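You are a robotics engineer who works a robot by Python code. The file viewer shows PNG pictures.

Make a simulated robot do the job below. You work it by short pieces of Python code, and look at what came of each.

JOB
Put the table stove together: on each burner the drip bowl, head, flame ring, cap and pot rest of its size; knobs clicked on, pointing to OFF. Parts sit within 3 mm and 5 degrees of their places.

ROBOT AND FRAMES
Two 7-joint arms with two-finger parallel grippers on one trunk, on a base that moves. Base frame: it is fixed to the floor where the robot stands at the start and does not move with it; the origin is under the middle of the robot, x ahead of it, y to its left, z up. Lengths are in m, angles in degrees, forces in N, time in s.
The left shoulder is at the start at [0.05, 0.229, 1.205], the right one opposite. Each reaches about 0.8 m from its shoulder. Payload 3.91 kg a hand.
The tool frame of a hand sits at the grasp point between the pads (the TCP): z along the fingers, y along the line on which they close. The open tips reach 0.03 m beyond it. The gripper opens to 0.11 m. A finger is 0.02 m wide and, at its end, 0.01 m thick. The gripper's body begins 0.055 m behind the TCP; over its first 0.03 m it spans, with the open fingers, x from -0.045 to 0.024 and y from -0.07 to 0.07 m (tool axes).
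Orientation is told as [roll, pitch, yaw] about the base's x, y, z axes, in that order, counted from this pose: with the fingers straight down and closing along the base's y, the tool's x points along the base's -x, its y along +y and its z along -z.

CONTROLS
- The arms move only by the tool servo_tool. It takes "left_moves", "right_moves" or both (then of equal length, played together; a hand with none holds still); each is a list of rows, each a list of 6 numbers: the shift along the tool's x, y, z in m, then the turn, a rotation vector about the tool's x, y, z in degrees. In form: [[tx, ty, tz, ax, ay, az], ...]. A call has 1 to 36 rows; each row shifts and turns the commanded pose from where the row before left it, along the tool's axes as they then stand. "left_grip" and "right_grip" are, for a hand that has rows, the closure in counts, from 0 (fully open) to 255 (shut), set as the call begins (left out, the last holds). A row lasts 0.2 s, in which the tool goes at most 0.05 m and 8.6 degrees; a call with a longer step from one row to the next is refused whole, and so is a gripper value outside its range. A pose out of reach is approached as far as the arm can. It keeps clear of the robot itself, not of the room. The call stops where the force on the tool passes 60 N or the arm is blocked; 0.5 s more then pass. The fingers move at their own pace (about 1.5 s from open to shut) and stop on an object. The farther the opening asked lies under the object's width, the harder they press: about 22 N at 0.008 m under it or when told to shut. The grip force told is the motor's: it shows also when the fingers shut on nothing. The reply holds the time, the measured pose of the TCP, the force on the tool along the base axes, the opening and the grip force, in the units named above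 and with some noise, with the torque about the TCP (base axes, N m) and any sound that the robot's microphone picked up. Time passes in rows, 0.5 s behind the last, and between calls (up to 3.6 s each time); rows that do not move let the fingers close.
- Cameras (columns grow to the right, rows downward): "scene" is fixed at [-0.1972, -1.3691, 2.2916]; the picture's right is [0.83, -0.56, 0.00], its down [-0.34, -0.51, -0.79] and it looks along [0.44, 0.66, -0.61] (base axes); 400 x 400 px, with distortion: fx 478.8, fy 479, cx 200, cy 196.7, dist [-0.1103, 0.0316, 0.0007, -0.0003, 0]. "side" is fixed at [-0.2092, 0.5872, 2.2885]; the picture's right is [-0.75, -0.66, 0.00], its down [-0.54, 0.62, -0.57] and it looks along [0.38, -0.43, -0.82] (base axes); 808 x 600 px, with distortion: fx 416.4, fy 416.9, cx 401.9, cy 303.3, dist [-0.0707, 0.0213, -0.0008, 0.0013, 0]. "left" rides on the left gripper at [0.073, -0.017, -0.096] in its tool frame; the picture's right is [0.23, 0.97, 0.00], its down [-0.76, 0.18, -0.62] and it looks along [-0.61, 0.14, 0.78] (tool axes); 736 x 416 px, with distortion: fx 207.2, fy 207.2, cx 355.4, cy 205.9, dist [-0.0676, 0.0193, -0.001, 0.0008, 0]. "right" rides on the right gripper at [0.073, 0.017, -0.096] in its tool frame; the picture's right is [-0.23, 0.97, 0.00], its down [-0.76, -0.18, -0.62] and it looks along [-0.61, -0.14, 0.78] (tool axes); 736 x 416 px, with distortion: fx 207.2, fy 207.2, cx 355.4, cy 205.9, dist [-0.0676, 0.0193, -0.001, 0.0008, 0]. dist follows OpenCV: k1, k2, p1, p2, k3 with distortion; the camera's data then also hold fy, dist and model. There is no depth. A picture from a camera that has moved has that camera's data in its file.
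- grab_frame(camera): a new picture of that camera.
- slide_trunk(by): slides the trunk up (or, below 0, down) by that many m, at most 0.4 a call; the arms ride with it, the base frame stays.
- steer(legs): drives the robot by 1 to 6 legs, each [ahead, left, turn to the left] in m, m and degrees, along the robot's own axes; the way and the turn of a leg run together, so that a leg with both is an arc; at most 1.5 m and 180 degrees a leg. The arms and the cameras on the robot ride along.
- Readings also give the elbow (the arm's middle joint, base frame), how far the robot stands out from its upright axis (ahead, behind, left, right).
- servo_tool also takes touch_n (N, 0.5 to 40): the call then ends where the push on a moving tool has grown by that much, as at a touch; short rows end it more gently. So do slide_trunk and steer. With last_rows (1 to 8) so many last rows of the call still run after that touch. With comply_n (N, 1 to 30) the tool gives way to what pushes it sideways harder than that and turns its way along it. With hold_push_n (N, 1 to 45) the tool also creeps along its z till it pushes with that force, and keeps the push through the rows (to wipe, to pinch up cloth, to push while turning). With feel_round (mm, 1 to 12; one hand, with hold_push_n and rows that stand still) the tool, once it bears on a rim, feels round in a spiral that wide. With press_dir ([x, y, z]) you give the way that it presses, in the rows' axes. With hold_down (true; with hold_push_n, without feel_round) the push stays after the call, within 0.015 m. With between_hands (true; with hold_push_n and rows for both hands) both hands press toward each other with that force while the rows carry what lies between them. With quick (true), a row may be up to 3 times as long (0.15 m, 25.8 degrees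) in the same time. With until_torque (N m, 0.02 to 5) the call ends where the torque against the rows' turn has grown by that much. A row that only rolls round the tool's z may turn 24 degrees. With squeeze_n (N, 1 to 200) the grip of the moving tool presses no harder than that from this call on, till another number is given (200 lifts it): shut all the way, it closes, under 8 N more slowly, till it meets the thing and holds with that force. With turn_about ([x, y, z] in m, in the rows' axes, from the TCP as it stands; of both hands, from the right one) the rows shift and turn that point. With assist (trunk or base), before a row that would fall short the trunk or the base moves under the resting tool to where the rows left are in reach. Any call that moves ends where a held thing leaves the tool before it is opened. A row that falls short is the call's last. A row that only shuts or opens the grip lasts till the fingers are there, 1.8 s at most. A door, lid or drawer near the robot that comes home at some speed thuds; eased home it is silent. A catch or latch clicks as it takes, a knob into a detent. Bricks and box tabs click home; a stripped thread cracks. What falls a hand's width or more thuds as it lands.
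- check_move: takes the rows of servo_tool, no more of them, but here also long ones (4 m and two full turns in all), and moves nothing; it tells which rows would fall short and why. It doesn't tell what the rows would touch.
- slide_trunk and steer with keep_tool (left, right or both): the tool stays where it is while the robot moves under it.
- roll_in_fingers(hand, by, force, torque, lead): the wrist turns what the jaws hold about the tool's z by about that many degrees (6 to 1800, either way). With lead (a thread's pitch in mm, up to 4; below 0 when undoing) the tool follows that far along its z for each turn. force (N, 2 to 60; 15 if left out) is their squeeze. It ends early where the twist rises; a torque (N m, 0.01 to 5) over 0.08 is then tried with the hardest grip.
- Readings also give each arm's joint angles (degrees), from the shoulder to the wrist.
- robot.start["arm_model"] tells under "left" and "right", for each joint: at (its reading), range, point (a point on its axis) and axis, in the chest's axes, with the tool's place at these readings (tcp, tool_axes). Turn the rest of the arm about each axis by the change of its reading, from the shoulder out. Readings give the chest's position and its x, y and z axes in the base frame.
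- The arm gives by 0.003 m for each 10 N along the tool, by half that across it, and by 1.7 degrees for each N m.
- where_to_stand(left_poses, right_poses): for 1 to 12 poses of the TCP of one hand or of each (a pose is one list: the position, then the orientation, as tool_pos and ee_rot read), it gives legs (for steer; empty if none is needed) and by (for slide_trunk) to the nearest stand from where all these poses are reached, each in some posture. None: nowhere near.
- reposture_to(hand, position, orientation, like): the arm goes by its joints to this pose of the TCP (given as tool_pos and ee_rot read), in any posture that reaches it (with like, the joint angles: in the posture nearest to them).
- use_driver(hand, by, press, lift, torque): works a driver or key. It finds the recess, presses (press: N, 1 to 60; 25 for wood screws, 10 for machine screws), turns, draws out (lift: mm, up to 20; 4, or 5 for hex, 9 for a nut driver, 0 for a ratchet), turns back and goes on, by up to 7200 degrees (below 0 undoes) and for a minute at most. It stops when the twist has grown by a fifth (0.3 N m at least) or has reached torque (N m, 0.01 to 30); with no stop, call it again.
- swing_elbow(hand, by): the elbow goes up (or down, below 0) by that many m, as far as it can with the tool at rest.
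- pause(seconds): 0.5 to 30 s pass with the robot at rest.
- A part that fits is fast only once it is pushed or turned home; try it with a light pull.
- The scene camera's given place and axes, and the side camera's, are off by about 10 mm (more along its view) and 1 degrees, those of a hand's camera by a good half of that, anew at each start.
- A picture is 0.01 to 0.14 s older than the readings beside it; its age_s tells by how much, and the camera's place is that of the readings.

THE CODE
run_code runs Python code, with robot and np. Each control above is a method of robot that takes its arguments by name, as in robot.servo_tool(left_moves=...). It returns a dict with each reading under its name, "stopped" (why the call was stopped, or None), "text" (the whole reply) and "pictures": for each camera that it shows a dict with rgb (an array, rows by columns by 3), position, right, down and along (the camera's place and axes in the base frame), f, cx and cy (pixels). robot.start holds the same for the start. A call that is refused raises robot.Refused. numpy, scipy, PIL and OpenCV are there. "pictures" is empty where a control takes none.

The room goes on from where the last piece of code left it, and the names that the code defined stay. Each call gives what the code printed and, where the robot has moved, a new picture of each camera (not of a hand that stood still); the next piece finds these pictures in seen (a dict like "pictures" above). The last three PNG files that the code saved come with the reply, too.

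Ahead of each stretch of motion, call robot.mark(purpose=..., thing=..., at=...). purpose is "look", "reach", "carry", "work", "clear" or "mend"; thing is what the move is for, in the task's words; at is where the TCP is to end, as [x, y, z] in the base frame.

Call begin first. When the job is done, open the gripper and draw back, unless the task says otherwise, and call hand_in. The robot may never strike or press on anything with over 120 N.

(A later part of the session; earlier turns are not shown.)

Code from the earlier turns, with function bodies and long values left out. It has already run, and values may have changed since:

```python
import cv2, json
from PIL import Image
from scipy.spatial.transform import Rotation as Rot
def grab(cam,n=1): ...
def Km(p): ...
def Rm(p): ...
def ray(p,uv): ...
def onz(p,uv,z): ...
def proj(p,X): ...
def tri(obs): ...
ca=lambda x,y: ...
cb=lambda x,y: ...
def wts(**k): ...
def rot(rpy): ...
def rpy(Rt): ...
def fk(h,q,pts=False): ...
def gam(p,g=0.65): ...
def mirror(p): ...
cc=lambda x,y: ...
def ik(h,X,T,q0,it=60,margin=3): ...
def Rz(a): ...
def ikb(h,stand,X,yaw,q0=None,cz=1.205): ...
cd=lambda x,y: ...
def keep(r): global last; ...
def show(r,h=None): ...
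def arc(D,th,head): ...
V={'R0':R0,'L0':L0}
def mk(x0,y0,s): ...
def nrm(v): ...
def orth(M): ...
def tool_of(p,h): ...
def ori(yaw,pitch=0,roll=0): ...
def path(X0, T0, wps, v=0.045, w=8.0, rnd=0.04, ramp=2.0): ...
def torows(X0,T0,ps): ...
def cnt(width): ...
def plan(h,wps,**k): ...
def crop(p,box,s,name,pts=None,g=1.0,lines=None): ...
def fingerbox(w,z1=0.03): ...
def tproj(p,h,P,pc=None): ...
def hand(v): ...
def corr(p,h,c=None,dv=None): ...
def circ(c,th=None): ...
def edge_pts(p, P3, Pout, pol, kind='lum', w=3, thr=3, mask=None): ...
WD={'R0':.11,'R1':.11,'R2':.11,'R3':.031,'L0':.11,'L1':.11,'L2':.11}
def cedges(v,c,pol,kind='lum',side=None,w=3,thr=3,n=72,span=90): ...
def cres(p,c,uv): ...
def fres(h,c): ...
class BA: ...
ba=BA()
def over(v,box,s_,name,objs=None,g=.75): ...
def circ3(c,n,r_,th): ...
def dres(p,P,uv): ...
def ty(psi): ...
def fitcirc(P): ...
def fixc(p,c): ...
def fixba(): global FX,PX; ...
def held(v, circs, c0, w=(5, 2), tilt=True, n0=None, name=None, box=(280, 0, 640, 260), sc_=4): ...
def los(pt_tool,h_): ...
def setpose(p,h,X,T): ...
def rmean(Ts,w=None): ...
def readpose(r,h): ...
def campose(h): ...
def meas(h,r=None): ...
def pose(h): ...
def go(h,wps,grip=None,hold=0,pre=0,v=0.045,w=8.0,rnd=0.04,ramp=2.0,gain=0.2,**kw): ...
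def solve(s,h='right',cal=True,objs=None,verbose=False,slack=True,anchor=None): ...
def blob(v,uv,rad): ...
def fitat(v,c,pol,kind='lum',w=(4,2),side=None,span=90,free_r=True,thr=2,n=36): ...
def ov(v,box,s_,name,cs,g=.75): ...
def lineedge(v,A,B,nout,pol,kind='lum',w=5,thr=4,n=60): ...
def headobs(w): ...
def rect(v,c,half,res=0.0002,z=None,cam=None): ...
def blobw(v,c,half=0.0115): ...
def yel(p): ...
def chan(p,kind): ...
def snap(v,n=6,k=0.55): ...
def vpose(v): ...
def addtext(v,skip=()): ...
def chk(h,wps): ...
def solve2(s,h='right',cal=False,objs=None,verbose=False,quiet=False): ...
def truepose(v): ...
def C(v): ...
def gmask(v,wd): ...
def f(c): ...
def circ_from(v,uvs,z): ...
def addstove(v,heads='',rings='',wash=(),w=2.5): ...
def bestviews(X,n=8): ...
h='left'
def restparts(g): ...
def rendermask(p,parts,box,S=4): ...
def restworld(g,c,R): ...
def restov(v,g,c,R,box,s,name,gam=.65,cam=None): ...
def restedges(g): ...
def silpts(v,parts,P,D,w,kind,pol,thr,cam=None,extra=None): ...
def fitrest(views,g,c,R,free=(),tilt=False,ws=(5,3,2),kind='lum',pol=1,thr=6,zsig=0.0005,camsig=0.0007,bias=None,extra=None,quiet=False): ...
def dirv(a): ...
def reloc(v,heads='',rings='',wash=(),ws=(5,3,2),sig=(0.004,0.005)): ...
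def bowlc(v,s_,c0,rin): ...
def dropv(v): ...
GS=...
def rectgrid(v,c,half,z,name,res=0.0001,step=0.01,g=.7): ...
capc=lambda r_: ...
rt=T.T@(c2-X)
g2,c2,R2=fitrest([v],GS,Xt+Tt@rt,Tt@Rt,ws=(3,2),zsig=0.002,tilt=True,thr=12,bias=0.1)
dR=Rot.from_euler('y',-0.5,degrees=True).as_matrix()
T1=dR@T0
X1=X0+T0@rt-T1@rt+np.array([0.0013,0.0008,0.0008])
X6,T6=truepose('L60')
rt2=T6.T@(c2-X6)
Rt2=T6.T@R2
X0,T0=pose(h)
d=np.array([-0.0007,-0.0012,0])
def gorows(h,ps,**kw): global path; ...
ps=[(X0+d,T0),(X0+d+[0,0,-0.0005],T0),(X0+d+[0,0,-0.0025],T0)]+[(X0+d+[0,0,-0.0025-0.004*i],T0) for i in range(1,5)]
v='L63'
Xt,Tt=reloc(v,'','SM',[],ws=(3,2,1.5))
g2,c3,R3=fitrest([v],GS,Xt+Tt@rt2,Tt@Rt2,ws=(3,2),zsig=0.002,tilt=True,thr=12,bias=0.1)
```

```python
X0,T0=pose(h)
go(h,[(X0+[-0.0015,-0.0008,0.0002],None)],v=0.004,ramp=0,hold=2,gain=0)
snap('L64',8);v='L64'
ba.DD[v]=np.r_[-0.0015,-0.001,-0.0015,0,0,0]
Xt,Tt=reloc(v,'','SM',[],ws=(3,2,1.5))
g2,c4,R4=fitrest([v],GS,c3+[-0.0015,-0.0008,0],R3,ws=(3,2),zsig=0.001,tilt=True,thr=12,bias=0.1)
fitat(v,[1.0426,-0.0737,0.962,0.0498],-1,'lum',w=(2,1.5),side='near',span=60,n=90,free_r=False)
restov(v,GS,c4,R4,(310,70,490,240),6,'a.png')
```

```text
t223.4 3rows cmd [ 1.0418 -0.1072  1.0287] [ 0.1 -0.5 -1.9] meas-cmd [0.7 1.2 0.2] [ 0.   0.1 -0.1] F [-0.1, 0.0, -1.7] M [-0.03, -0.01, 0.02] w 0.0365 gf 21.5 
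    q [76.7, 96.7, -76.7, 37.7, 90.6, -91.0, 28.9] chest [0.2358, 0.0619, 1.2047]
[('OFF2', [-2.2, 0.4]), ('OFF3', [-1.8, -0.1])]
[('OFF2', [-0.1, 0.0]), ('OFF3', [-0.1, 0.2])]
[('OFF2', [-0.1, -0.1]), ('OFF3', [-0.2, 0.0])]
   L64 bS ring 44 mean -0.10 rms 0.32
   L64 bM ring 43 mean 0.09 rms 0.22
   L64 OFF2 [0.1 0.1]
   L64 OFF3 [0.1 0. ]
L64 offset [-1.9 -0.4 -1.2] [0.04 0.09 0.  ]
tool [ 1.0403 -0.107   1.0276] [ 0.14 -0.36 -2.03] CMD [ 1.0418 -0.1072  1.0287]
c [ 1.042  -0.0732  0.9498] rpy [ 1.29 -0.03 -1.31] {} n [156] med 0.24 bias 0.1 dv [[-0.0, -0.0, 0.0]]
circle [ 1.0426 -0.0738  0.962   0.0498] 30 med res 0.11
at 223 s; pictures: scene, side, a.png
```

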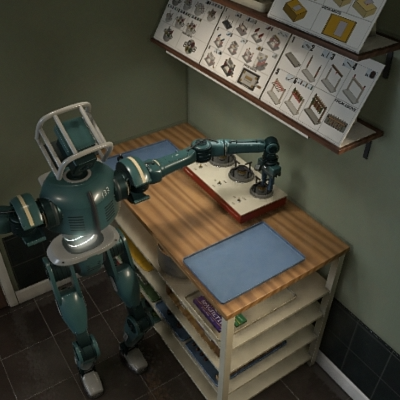

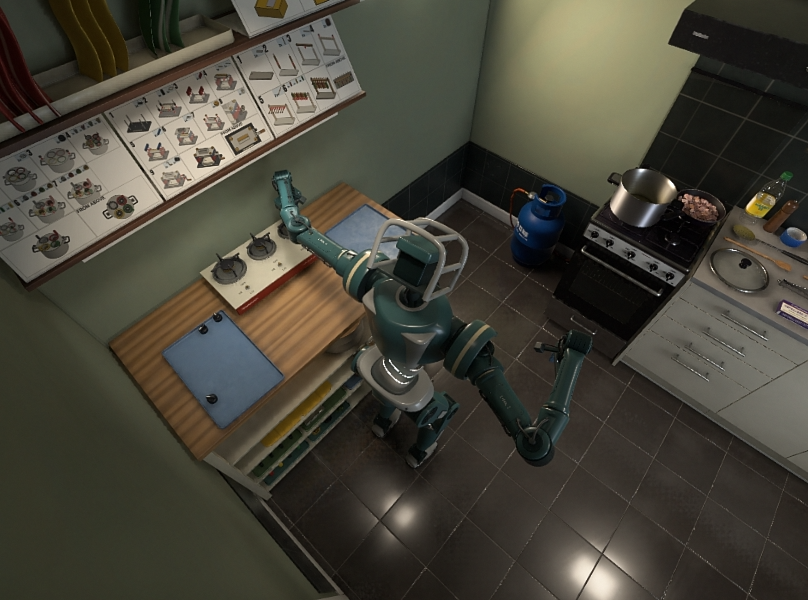

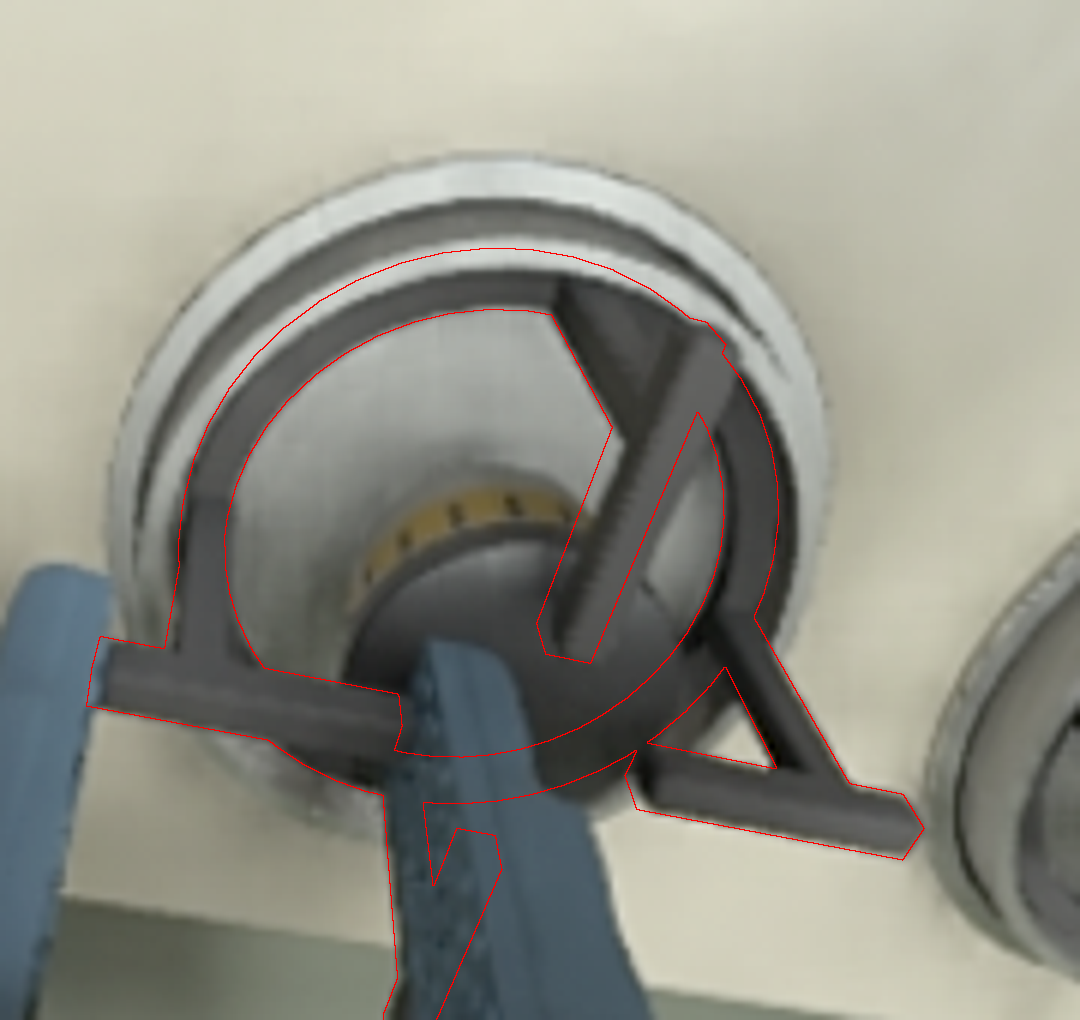

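```python
X0,T0=pose(h)
robot.mark(purpose='clear',thing='small pot rest',at=(X0+[0,0,.05]).tolist())
go(h,[(X0+[0,0,.05],ori(-1.85))],grip=cnt(0.048),pre=2,ramp=1.5)
snap('L65',8);v='L65'
ba.DD[v]=np.r_[-0.0015,-0.001,-0.0015,0,0,0]
Xt,Tt=reloc(v,'','SM',[],ws=(3,2,1.5))
above=lambda P,u:P[:,2]>0.966
g2,c4,R4=fitrest([v],GS,[1.0418,-0.0733,0.9493],Rz(-2),ws=(3,2,1.5),zsig=0.001,tilt=False,thr=12,bias=0.0,extra=above)
restov(v,GS,c4,R4,(310,70,490,240),6,'a.png')
crop(V['L23'],(545,30,710,115),9,'b.png',g=.55)
crop(V['L24'],(515,30,650,105),10,'c.png',g=.55)
```

```text
t225.1 5rows cmd [ 1.0417 -0.1073  1.0789] [-0.  -0.1 -1.8] meas-cmd [-0.4 -0.8  0.9] [-0.1 -0.3  0.1] F [-1.1, -1.0, -0.2] M [-0.02, 0.02, 0.02] w 0.0474 gf 0.1 
    q [79.1, 94.5, -60.3, 35.1, 74.9, -101.2, 27.5] chest [0.2356, 0.0619, 1.2047]
[('OFF2', [-0.5, -0.7]), ('OFF3', [-0.7, 0.3])]
[('OFF2', [-0.2, 0.1]), ('OFF3', [-0.2, 0.4])]
[('OFF2', [-0.2, 0.1]), ('OFF3', [-0.0, 0.5])]
   L65 bS ring 44 mean -0.17 rms 0.35
   L65 bM ring 46 mean 0.03 rms 0.17
   L65 OFF2 [ 0.2 -0.1]
   L65 OFF3 [ 0.  -0.5]
L65 offset [-1.3 -1.  -1.8] [ 0.13  0.12 -0.18]
tool [ 1.0403 -0.1087  1.0775] [ 0.1  -0.04 -1.96] CMD [ 1.0417 -0.1073  1.0789]
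c [ 1.0429 -0.0735  0.9484] rpy [-0.    0.   -1.93] {} n [75] med 0.19 bias 0.0 dv [[0.0, -0.0, -0.0]]
at 225 s; pictures: scene, left, side, a.png, b.png, c.png
```

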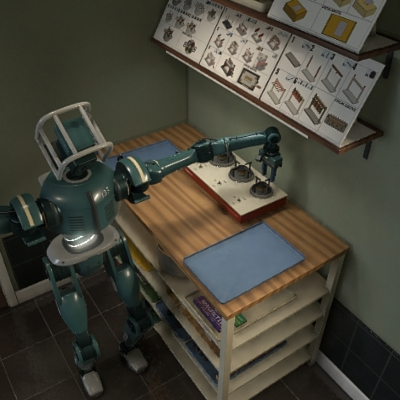

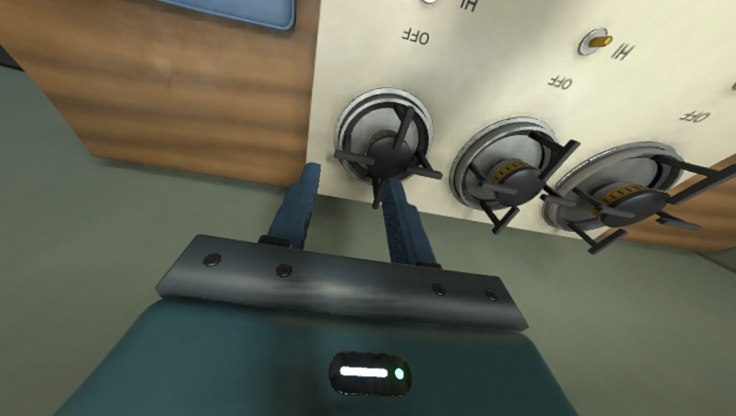

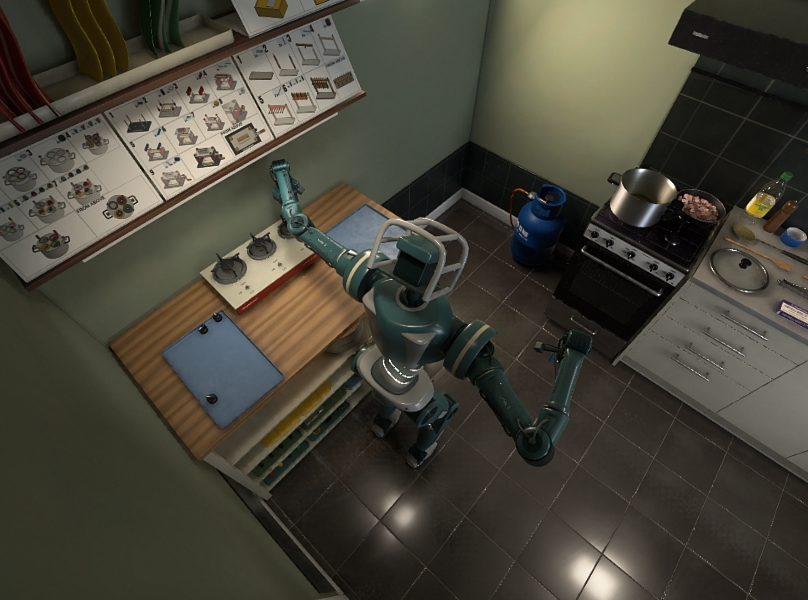

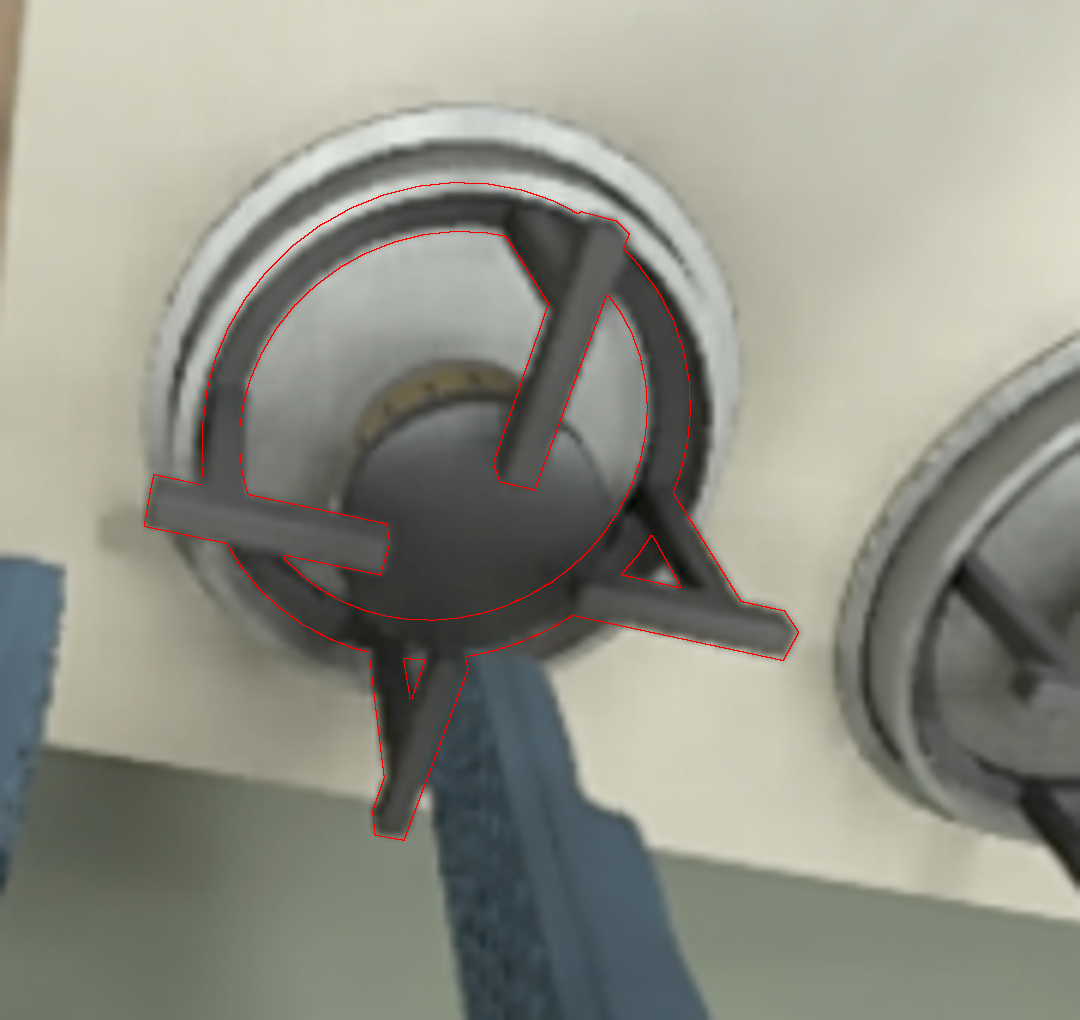

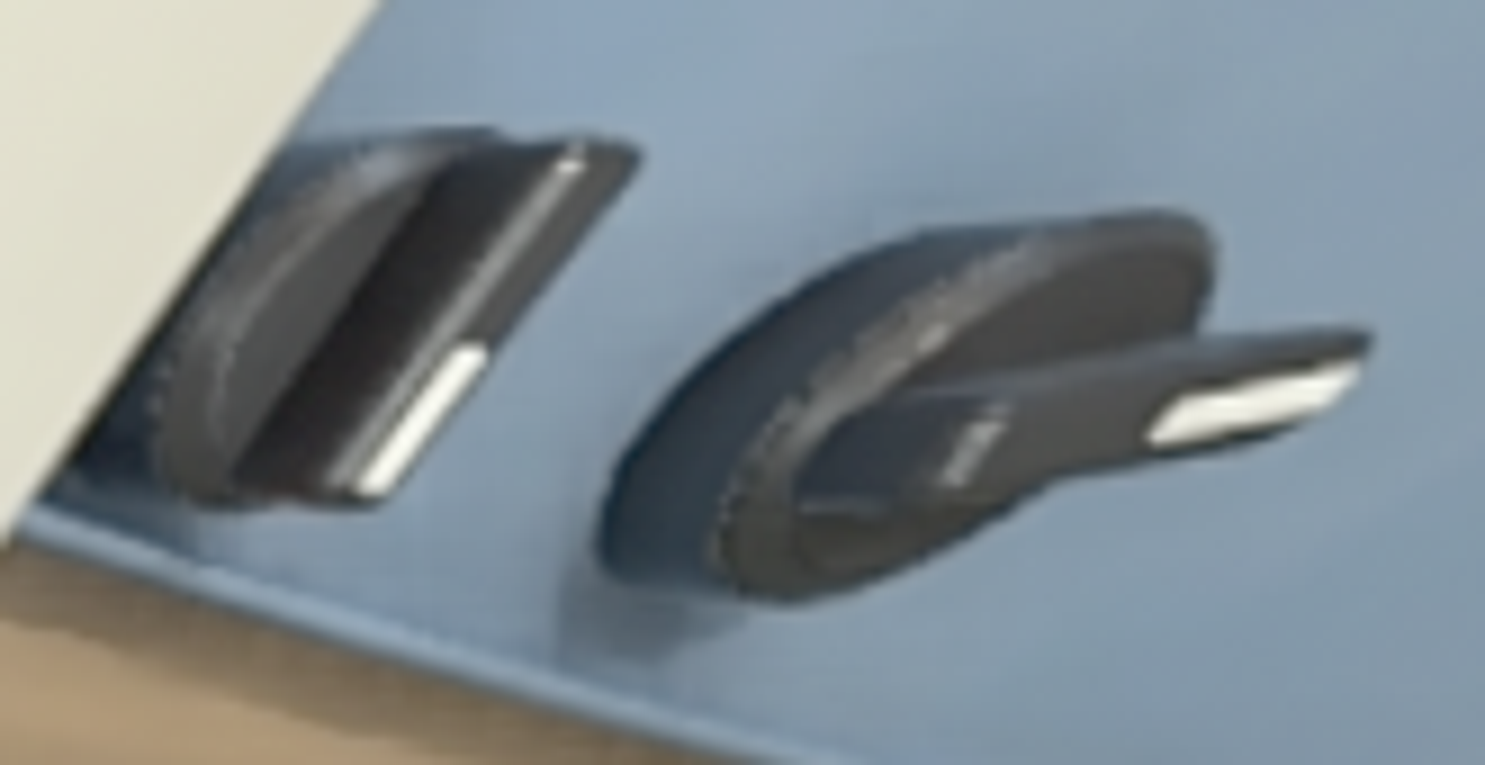

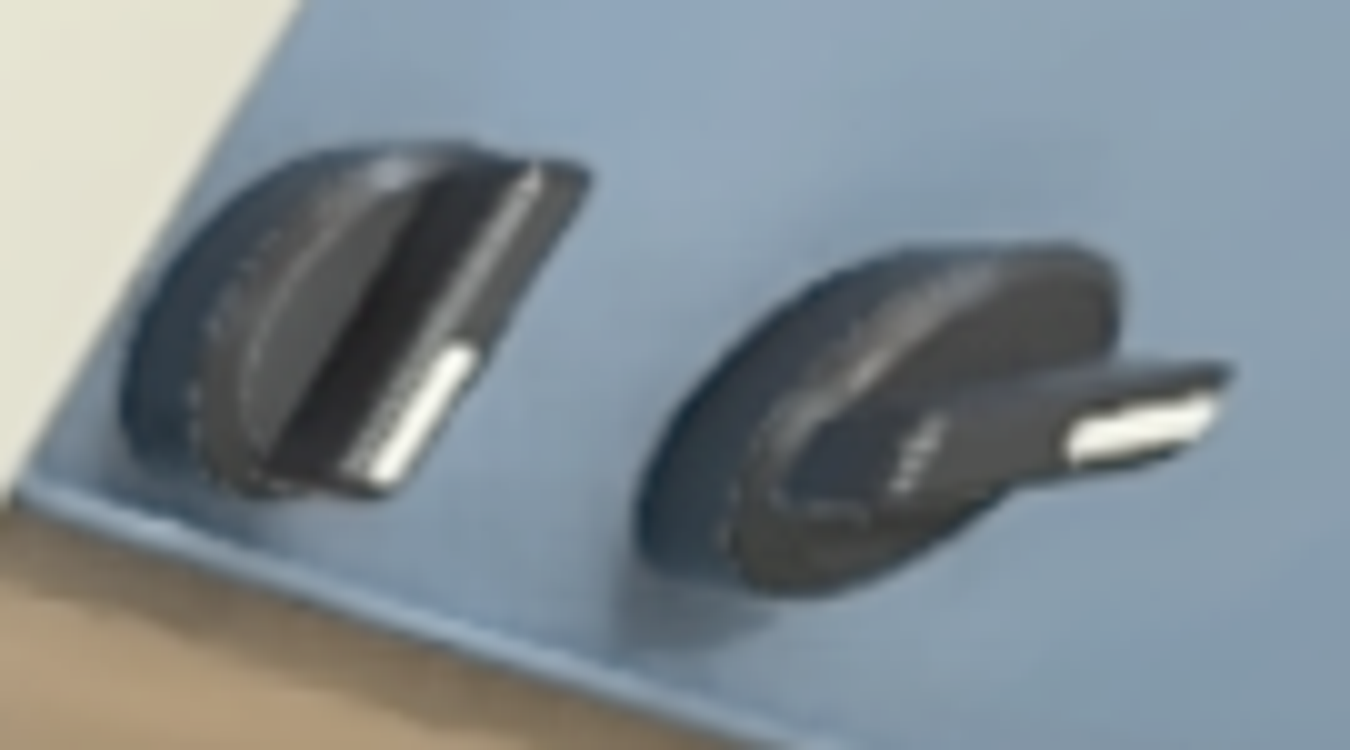

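```python
KS={1:np.array([0.9207,0.2497]),2:np.array([0.9159,0.0846]),3:np.array([0.9108,-0.0702])}
for k in (1,2,3):
    print(k,ba.c('k%d'%k,'wash'))
    X=np.r_[KS[k],0.96];tiles=[]
    for d,v,u,el in bestviews(X,40):
        if gmask(v,WD.get(v,0.06))[int(u[1]),int(u[0])]:continue
        p=C(v);dv=X-p['position'];az=np.degrees(np.arctan2(-dv[1],-dv[0]))
        # virtual upright view
        zc=dv/np.linalg.norm(dv);xc=np.cross(zc,[0,0,1.]);xc/=np.linalg.norm(xc);yc=np.cross(zc,xc)
        g=np.linspace(-0.017,0.017,240);P=X+g[None,:,None]*xc+g[:,None,None]*yc
        uv=proj(p,P.reshape(-1,3)).reshape(240,240,2).astype(np.float32)
        t=cv2.remap(V[v]['rgb'],uv[...,0],uv[...,1],cv2.INTER_CUBIC).copy()
        cv2.putText(t,'%s az%d el%d'%(v,az,el),(4,14),0,.45,(255,0,0),1);tiles.append(t)
        if len(tiles)==18:break
    while len(tiles)<18:tiles.append(np.zeros((240,240,3),np.uint8))
    Image.fromarray(np.vstack([np.hstack(tiles[i*6:i*6+6]) for i in range(3)])).save('k%d.png'%k)
```

```text
1 [0.92076835 0.24982726 0.94629339 0.00961258]
2 [0.91591514 0.08457842 0.94622734 0.00943682]
3 [ 0.9114759  -0.07033559  0.94631267  0.00928738]
at 225 s; pictures: k1.png, k2.png, k3.png
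```

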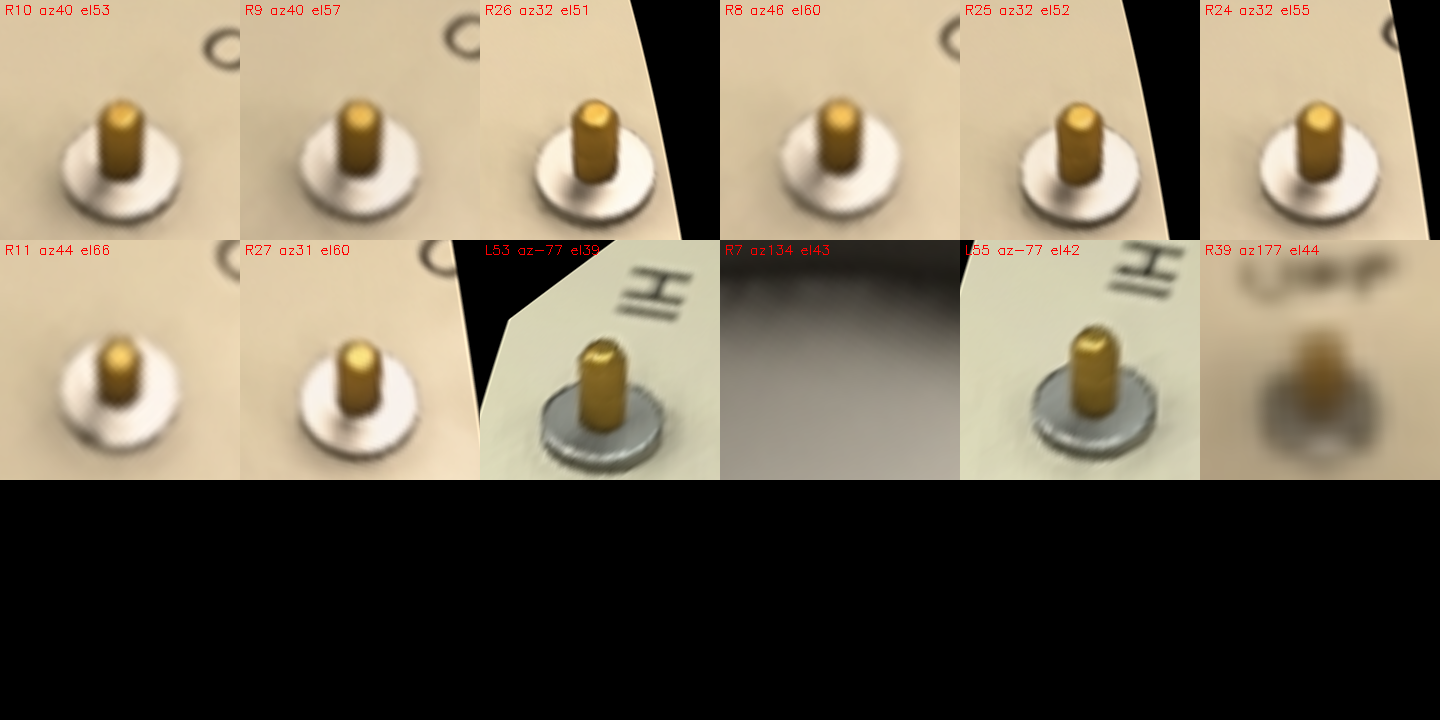

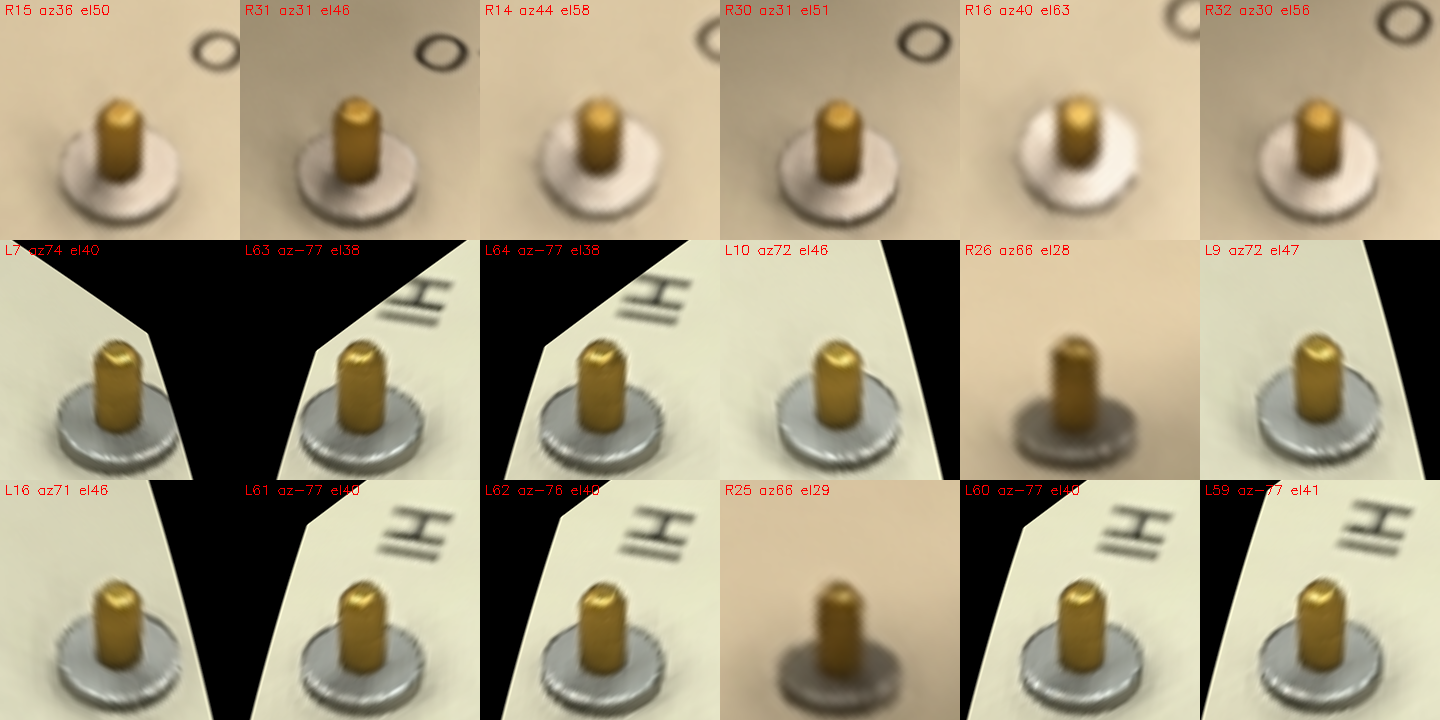

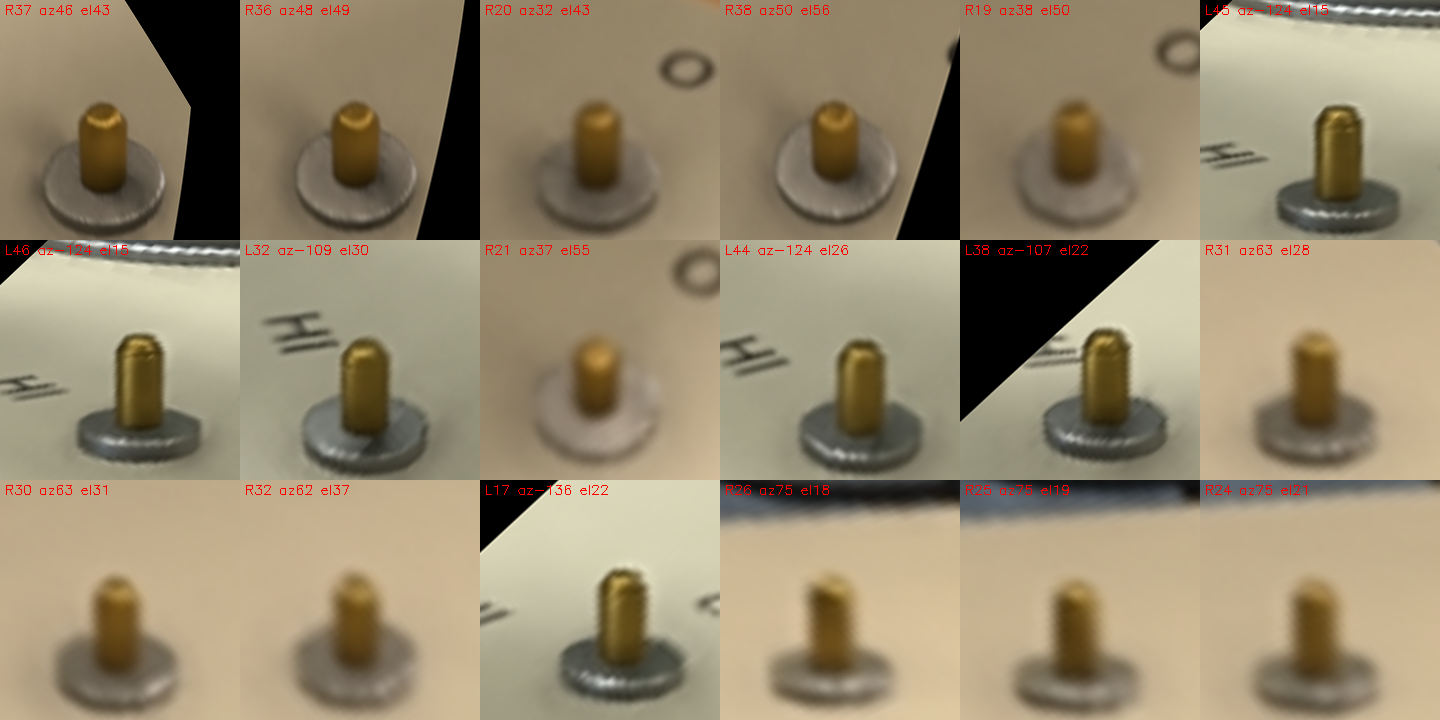

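```python
def tilesheet(X,name,half=0.032,N=18,skip=()):
    tiles=[];X=np.array(X)
    for d,v,u,el in bestviews(X,60):
        if v in skip or gmask(v,WD.get(v,0.06))[int(u[1]),int(u[0])]:continue
        p=C(v);dv=X-p['position'];az=np.degrees(np.arctan2(-dv[1],-dv[0]))
        zc=dv/np.linalg.norm(dv);xc=np.cross(zc,[0,0,1.]);xc/=np.linalg.norm(xc);yc=np.cross(zc,xc)
        g=np.linspace(-half,half,240);P=X+g[None,:,None]*xc+g[:,None,None]*yc
        uv=proj(p,P.reshape(-1,3)).reshape(240,240,2).astype(np.float32)
        t=(255*(cv2.remap(V[v]['rgb'],uv[...,0],uv[...,1],cv2.INTER_CUBIC)/255.)**.6).astype(np.uint8)
        cv2.putText(t,'%s az%d el%d'%(v,az,el),(4,14),0,.45,(255,0,0),1);tiles.append(t)
        if len(tiles)==N:break
    while len(tiles)%6:tiles.append(np.zeros((240,240,3),np.uint8))
    Image.fromarray(np.vstack([np.hstack(tiles[i*6:i*6+6]) for i in range(len(tiles)//6)])).save(name)
tilesheet([0.937,0.41,0.895],'a.png');tilesheet([0.925,0.478,0.895],'b.png');tilesheet([0.665,0.62,0.895],'c.png')
```

```text
at 225 s; pictures: a.png, b.png, c.png
```

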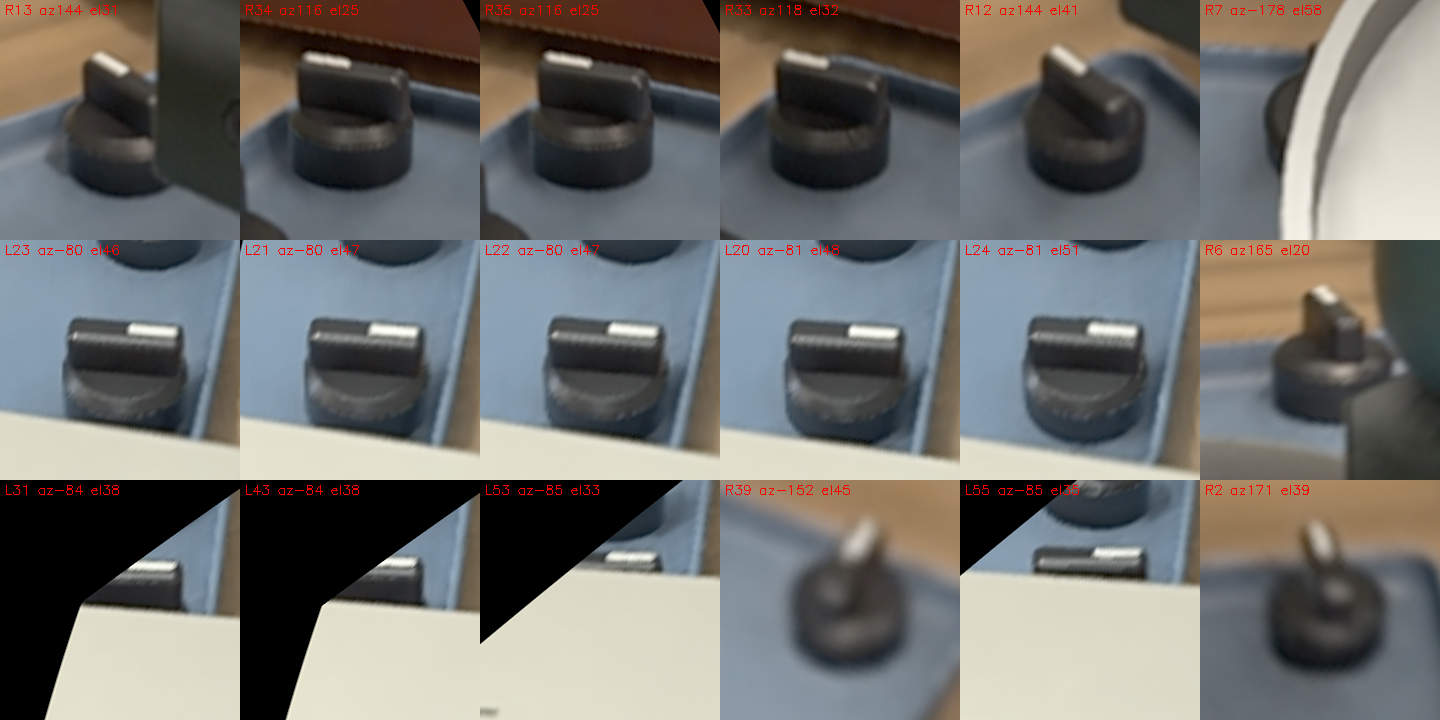

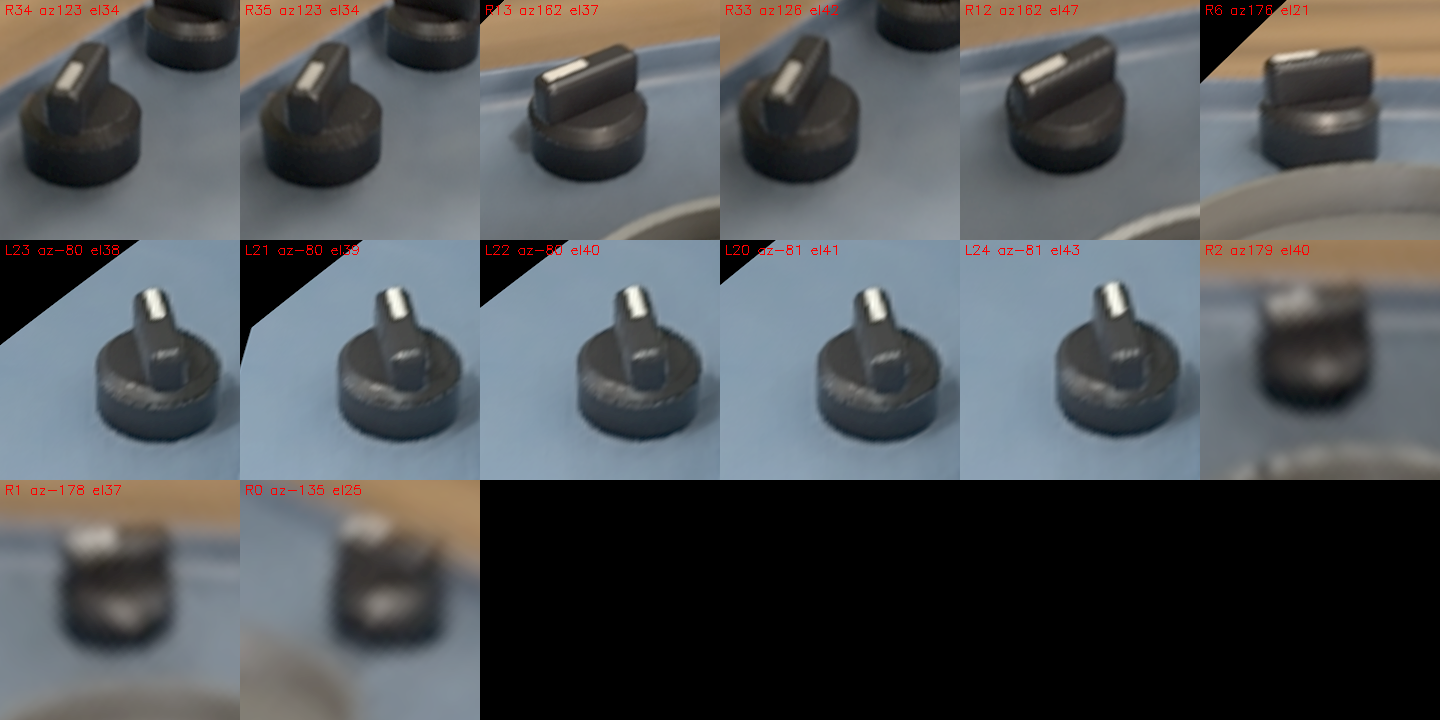

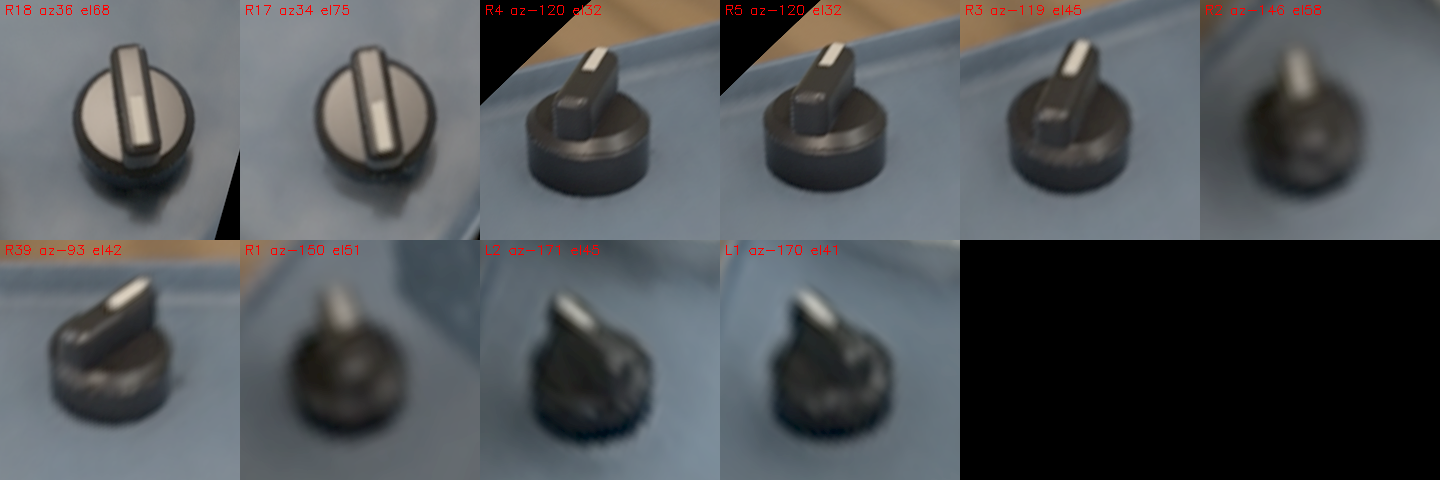

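```python
def knobparts(g):
    th=np.linspace(0,2*np.pi,33)[:-1]
    ring=lambda r,z:np.c_[r*np.cos(th),r*np.sin(th),np.full(32,z)]
    base=np.vstack([ring(g['R'],0),ring(g['R'],g['h1']),ring(g['R2'],g['h2'])])
    e=g['e'];fin=[]
    for sx in(-1,1):
        for sy in(-1,1):
            a,b=g['L']/2,g['W']/2
            fin+=[[sx*a,sy*(b-e),g['h2']],[sx*(a-e),sy*b,g['h2']],[sx*a,sy*(b-e),g['H']-e],[sx*(a-e),sy*b,g['H']-e],[sx*(a-e),sy*(b-e),g['H']],[sx*(a-e),sy*(b-e),g['H']]]
    return np.array([base,np.array(fin*4)])
def knobedges(g):
    P=[];D=[];th=np.linspace(0,2*np.pi,60,endpoint=False)
    for r,z in((g['R'],0),(g['R'],g['h1']),(g['R2'],g['h2'])):
        P.append(np.c_[r*np.cos(th),r*np.sin(th),np.full(60,z)]);D.append(np.c_[-np.sin(th),np.cos(th),0*th])
    for z in(0.3,0.7):
        P.append(np.c_[g['R']*np.cos(th),g['R']*np.sin(th),np.full(60,z*g['h1'])]);D.append(np.tile([0,0,1.],(60,1)))
    a,b,e,H=g['L']/2,g['W']/2,g['e'],g['H']
    for s in(-1,1):
        for y,z in((b,H-e),(b-e,H)):
            t=np.linspace(-1,1,9)*(a-2*e);P.append(np.c_[t,0*t+s*y,0*t+z]);D.append(np.tile([1.,0,0],(9,1)))
        for x,z in((a,H-e),(a-e,H)):
            t=np.linspace(-1,1,3)*(b-2*e);P.append(np.c_[0*t+s*x,t,0*t+z]);D.append(np.tile([0,1.,0],(3,1)))
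        for s2 in(-1,1):
            for x,y in((a,b-e),(a-e,b)):
                t=g['h2']+(H-e-g['h2'])*np.linspace(.2,.85,4);P.append(np.c_[0*t+s*x,0*t+s2*y,t]);D.append(np.tile([0,0,1.],(4,1)))
    return np.vstack(P),np.vstack(D)
_rp,_re=restparts,restedges
def restparts(g): return knobparts(g) if 'h1' in g else _rp(g)
def restedges(g): return knobedges(g) if 'h1' in g else _re(g)
GK=dict(R=0.016,h1=0.012,R2=0.0138,h2=0.016,L=0.029,W=0.009,H=0.029,e=0.001)
fr=('R','h1','R2','h2','L','W','H')
gB,cB,RB=fitrest(['L24','L20','L23','R34','R13','R33','R12'],GK,[0.934,0.477,0.881],Rz(110),free=fr,ws=(6,4,2),camsig=0.0015,thr=4)
gC,cC,RCk=fitrest(['R18','R17','R4','R3','R39'],GK,[0.664,0.622,0.881],Rz(42),free=fr,ws=(6,4,2),camsig=0.0015,thr=4)
gA,cA,RA=fitrest(['L24','R34','R33','R12'],GK,[0.938,0.411,0.881],Rz(5),free=fr,ws=(6,4,2),camsig=0.0015,thr=4)
def kov(v,g,c,R,name,half=22,s=14,gam=.55):
    u=proj(C(v),np.array(c)+[0,0,0.014]).astype(int);box=(u[0]-half,u[1]-half,u[0]+half,u[1]+half)
    restov(v,g,c,R,box,s,name,gam);return np.array(Image.open(name))
Image.fromarray(np.hstack([kov('L24',gA,cA,RA,'t.png',35,7),kov('L24',gB,cB,RB,'t.png',35,7),kov('R18',gC,cC,RCk,'t.png',35,7)])).save('a.png')
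```

```text
c [0.9354 0.4794 0.8809] rpy [  0.    -0.   107.75] {'R': np.float64(0.0167), 'h1': np.float64(0.0133), 'R2': np.float64(0.0167), 'h2': np.float64(0.0134), 'L': np.float64(0.0293), 'W': np.float64(0.009), 'H': np.float64(0.028)} n [118, 118, 114, 109, 94, 119, 104] med 0.11 bias 0.05 dv [[-0.4, 0.4, 0.9], [-0.1, 0.0, -0.7], [-0.2, -0.6, -0.1], [1.2, 0.7, 0.2], [-0.7, -0.9, -1.9], [2.0, 0.8, 0.3], [-0.6, -0.3, -0.5]]
c [0.6621 0.6224 0.8811] rpy [ 0.   -0.   43.42] {'R': np.float64(0.0167), 'h1': np.float64(0.0132), 'R2': np.float64(0.015), 'h2': np.float64(0.0152), 'L': np.float64(0.0297), 'W': np.float64(0.009), 'H': np.float64(0.0276)} n [66, 83, 89, 102, 105] med 0.1 bias 0.01 dv [[-0.5, -0.3, -0.9], [-0.8, 0.2, -0.4], [-0.0, -1.1, 0.5], [0.9, -0.0, 0.9], [0.4, 1.5, 1.3]]
c [0.94   0.4071 0.8809] rpy [-0.    0.    7.37] {'R': np.float64(0.0166), 'h1': np.float64(0.0122), 'R2': np.float64(0.0117), 'h2': np.float64(0.0315), 'L': np.float64(0.0298), 'W': np.float64(0.0067), 'H': np.float64(0.0278)} n [74, 64, 58, 80] med 0.12 bias 0.12 dv [[-1.2, -0.1, 2.6], [0.8, -0.1, -0.8], [1.4, 0.8, -0.2], [-0.9, -0.5, -1.3]]
at 225 s; pictures: t.png, a.png
```

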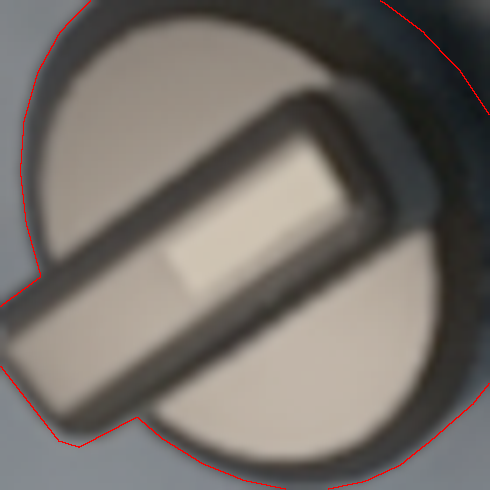

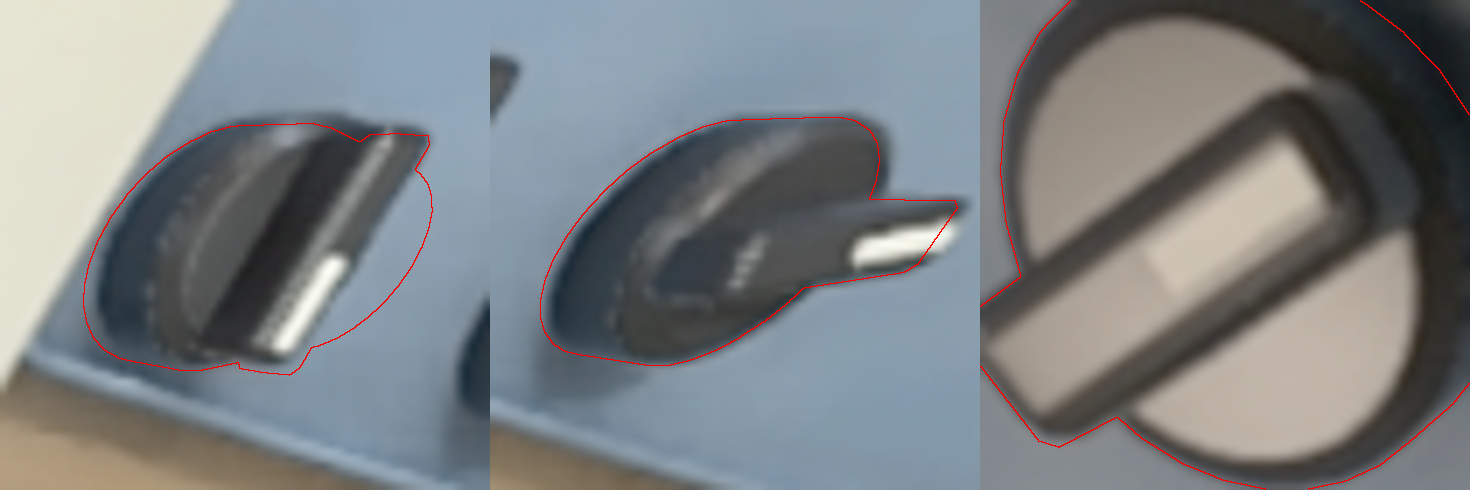

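```python
GK=dict(R=0.0167,h1=0.0125,R2=0.0142,h2=0.0153,L=0.0295,W=0.009,H=0.028,e=0.001)
gA,cA,RA=fitrest(['L24','R34','R33','R12'],GK,[0.94,0.407,0.881],Rz(6),ws=(4,2),camsig=0.0015,thr=4)
q0=np.array(last['left_joint angles'],float)
for hd in(-28,-33,-38):
    st=(0.235,0.063,hd);print(hd)
    for nm,X,yw in [('A',(0.94,0.407,0.929),6),('B',(0.9354,0.4794,0.929),108),('Bhi',(0.9354,0.4794,1.04),108),('C',(0.662,0.622,0.929),43),('k1',(0.921,0.25,0.995),-2),('k3',(0.9115,-0.07,0.995),-2),('k3hi',(0.9115,-0.07,1.05),-2)]:
        print('   ',nm,ikb(h,st,X,yw,q0))
sd=grab('side',6)
for P in ([0.818,0.645,0.876],[0.82,0.76,0.876],[0.82,0.79,0.876]):print(proj(C('sd') if False else sd,P))
crop(sd,(60,250,330,480),4,'a.png',g=.7,pts=[proj(sd,np.array([[x,y,0.876] for x in(0.55,0.8,1.05) for y in(0.655,0.72,0.79)]))])
```

```text
c [0.9409 0.4053 0.8807] rpy [ 0.   -0.    4.43] {} n [70, 64, 76, 100] med 0.19 bias 0.18 dv [[-1.5, -1.1, 0.6], [1.1, -0.7, -2.2], [1.0, 1.7, -0.7], [-0.8, 0.5, -2.3]]
-28
    A (array([ 74.,  64., -81.,  42.,  89., -81.,  11.]), np.float64(0.0001), array([0.64, 0.41, 1.17]))
    B (array([ 73.,  63., -78.,  25.,  89., -82.,  97.]), np.float64(0.0001), array([0.65, 0.41, 1.16]))
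    Bhi (array([ 83.,  66., -64.,  31.,  72., -98., 100.]), np.float64(0.0002), array([0.64, 0.42, 1.2 ]))
    C (array([  78.,  121., -103.,   85.,   99.,  -68.,   32.]), np.float64(0.0001), array([0.39, 0.55, 1.23]))
    k1 (array([ 79.,  60., -75.,  65.,  83., -92.,  30.]), np.float64(0.0001), array([0.66, 0.39, 1.18]))
    k3 (array([ 87.,   4., -79.,  13.,  79., -89.,  35.]), np.float64(0.0002), array([0.66, 0.1 , 1.19]))
    k3hi (array([ 92.,   2., -77.,  10.,  77., -94.,  33.]), np.float64(0.0003), array([0.66, 0.09, 1.22]))
-33
    A (array([ 72.,  74., -83.,  48.,  93., -79.,  12.]), np.float64(0.0001), array([0.64, 0.42, 1.17]))
    B (array([ 69.,  73., -80.,  33.,  95., -80., 100.]), np.float64(0.0001), array([0.65, 0.42, 1.17]))
    Bhi (array([ 79.,  76., -64.,  38.,  76., -97., 101.]), np.float64(0.0003), array([0.64, 0.43, 1.2 ]))
    C (array([  80.,  128., -105.,   84.,   99.,  -68.,   29.]), np.float64(0.0002), array([0.4 , 0.54, 1.23]))
    k1 (array([ 77.,  70., -75.,  71.,  85., -91.,  32.]), np.float64(0.0002), array([0.66, 0.4 , 1.18]))
    k3 (array([ 84.,  21., -78.,  37.,  79., -92.,  47.]), np.float64(0.0), array([0.7 , 0.14, 1.18]))
    k3hi (array([ 89.,  20., -75.,  37.,  78., -98.,  47.]), np.float64(0.0001), array([0.7 , 0.14, 1.2 ]))
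-38
    A (array([ 71.,  83., -86.,  52.,  98., -76.,  12.]), np.float64(0.0), array([0.65, 0.42, 1.19]))
    B (array([ 67.,  82., -85.,  37., 102., -77., 100.]), np.float64(0.0001), array([0.65, 0.42, 1.18]))
    Bhi (array([ 76.,  85., -66.,  41.,  81., -96., 102.]), np.float64(0.0), array([0.64, 0.43, 1.2 ]))
    C (array([  83.,  135., -107.,   82.,   99.,  -69.,   26.]), np.float64(0.0), array([0.4 , 0.52, 1.22]))
    k1 (array([ 76.,  79., -76.,  75.,  87., -89.,  32.]), np.float64(0.0), array([0.66, 0.4 , 1.19]))
    k3 (array([ 83.,  32., -77.,  49.,  80., -93.,  52.]), np.float64(0.0001), array([0.72, 0.16, 1.18]))
    k3hi (array([ 87.,  31., -74.,  49.,  78., -99.,  52.]), np.float64(0.0001), array([0.72, 0.16, 1.2 ]))
[184.65638711 380.25478016]
[157.67107823 401.57638921]
[150.48550997 407.41204886]
at 225 s; pictures: a.png
```

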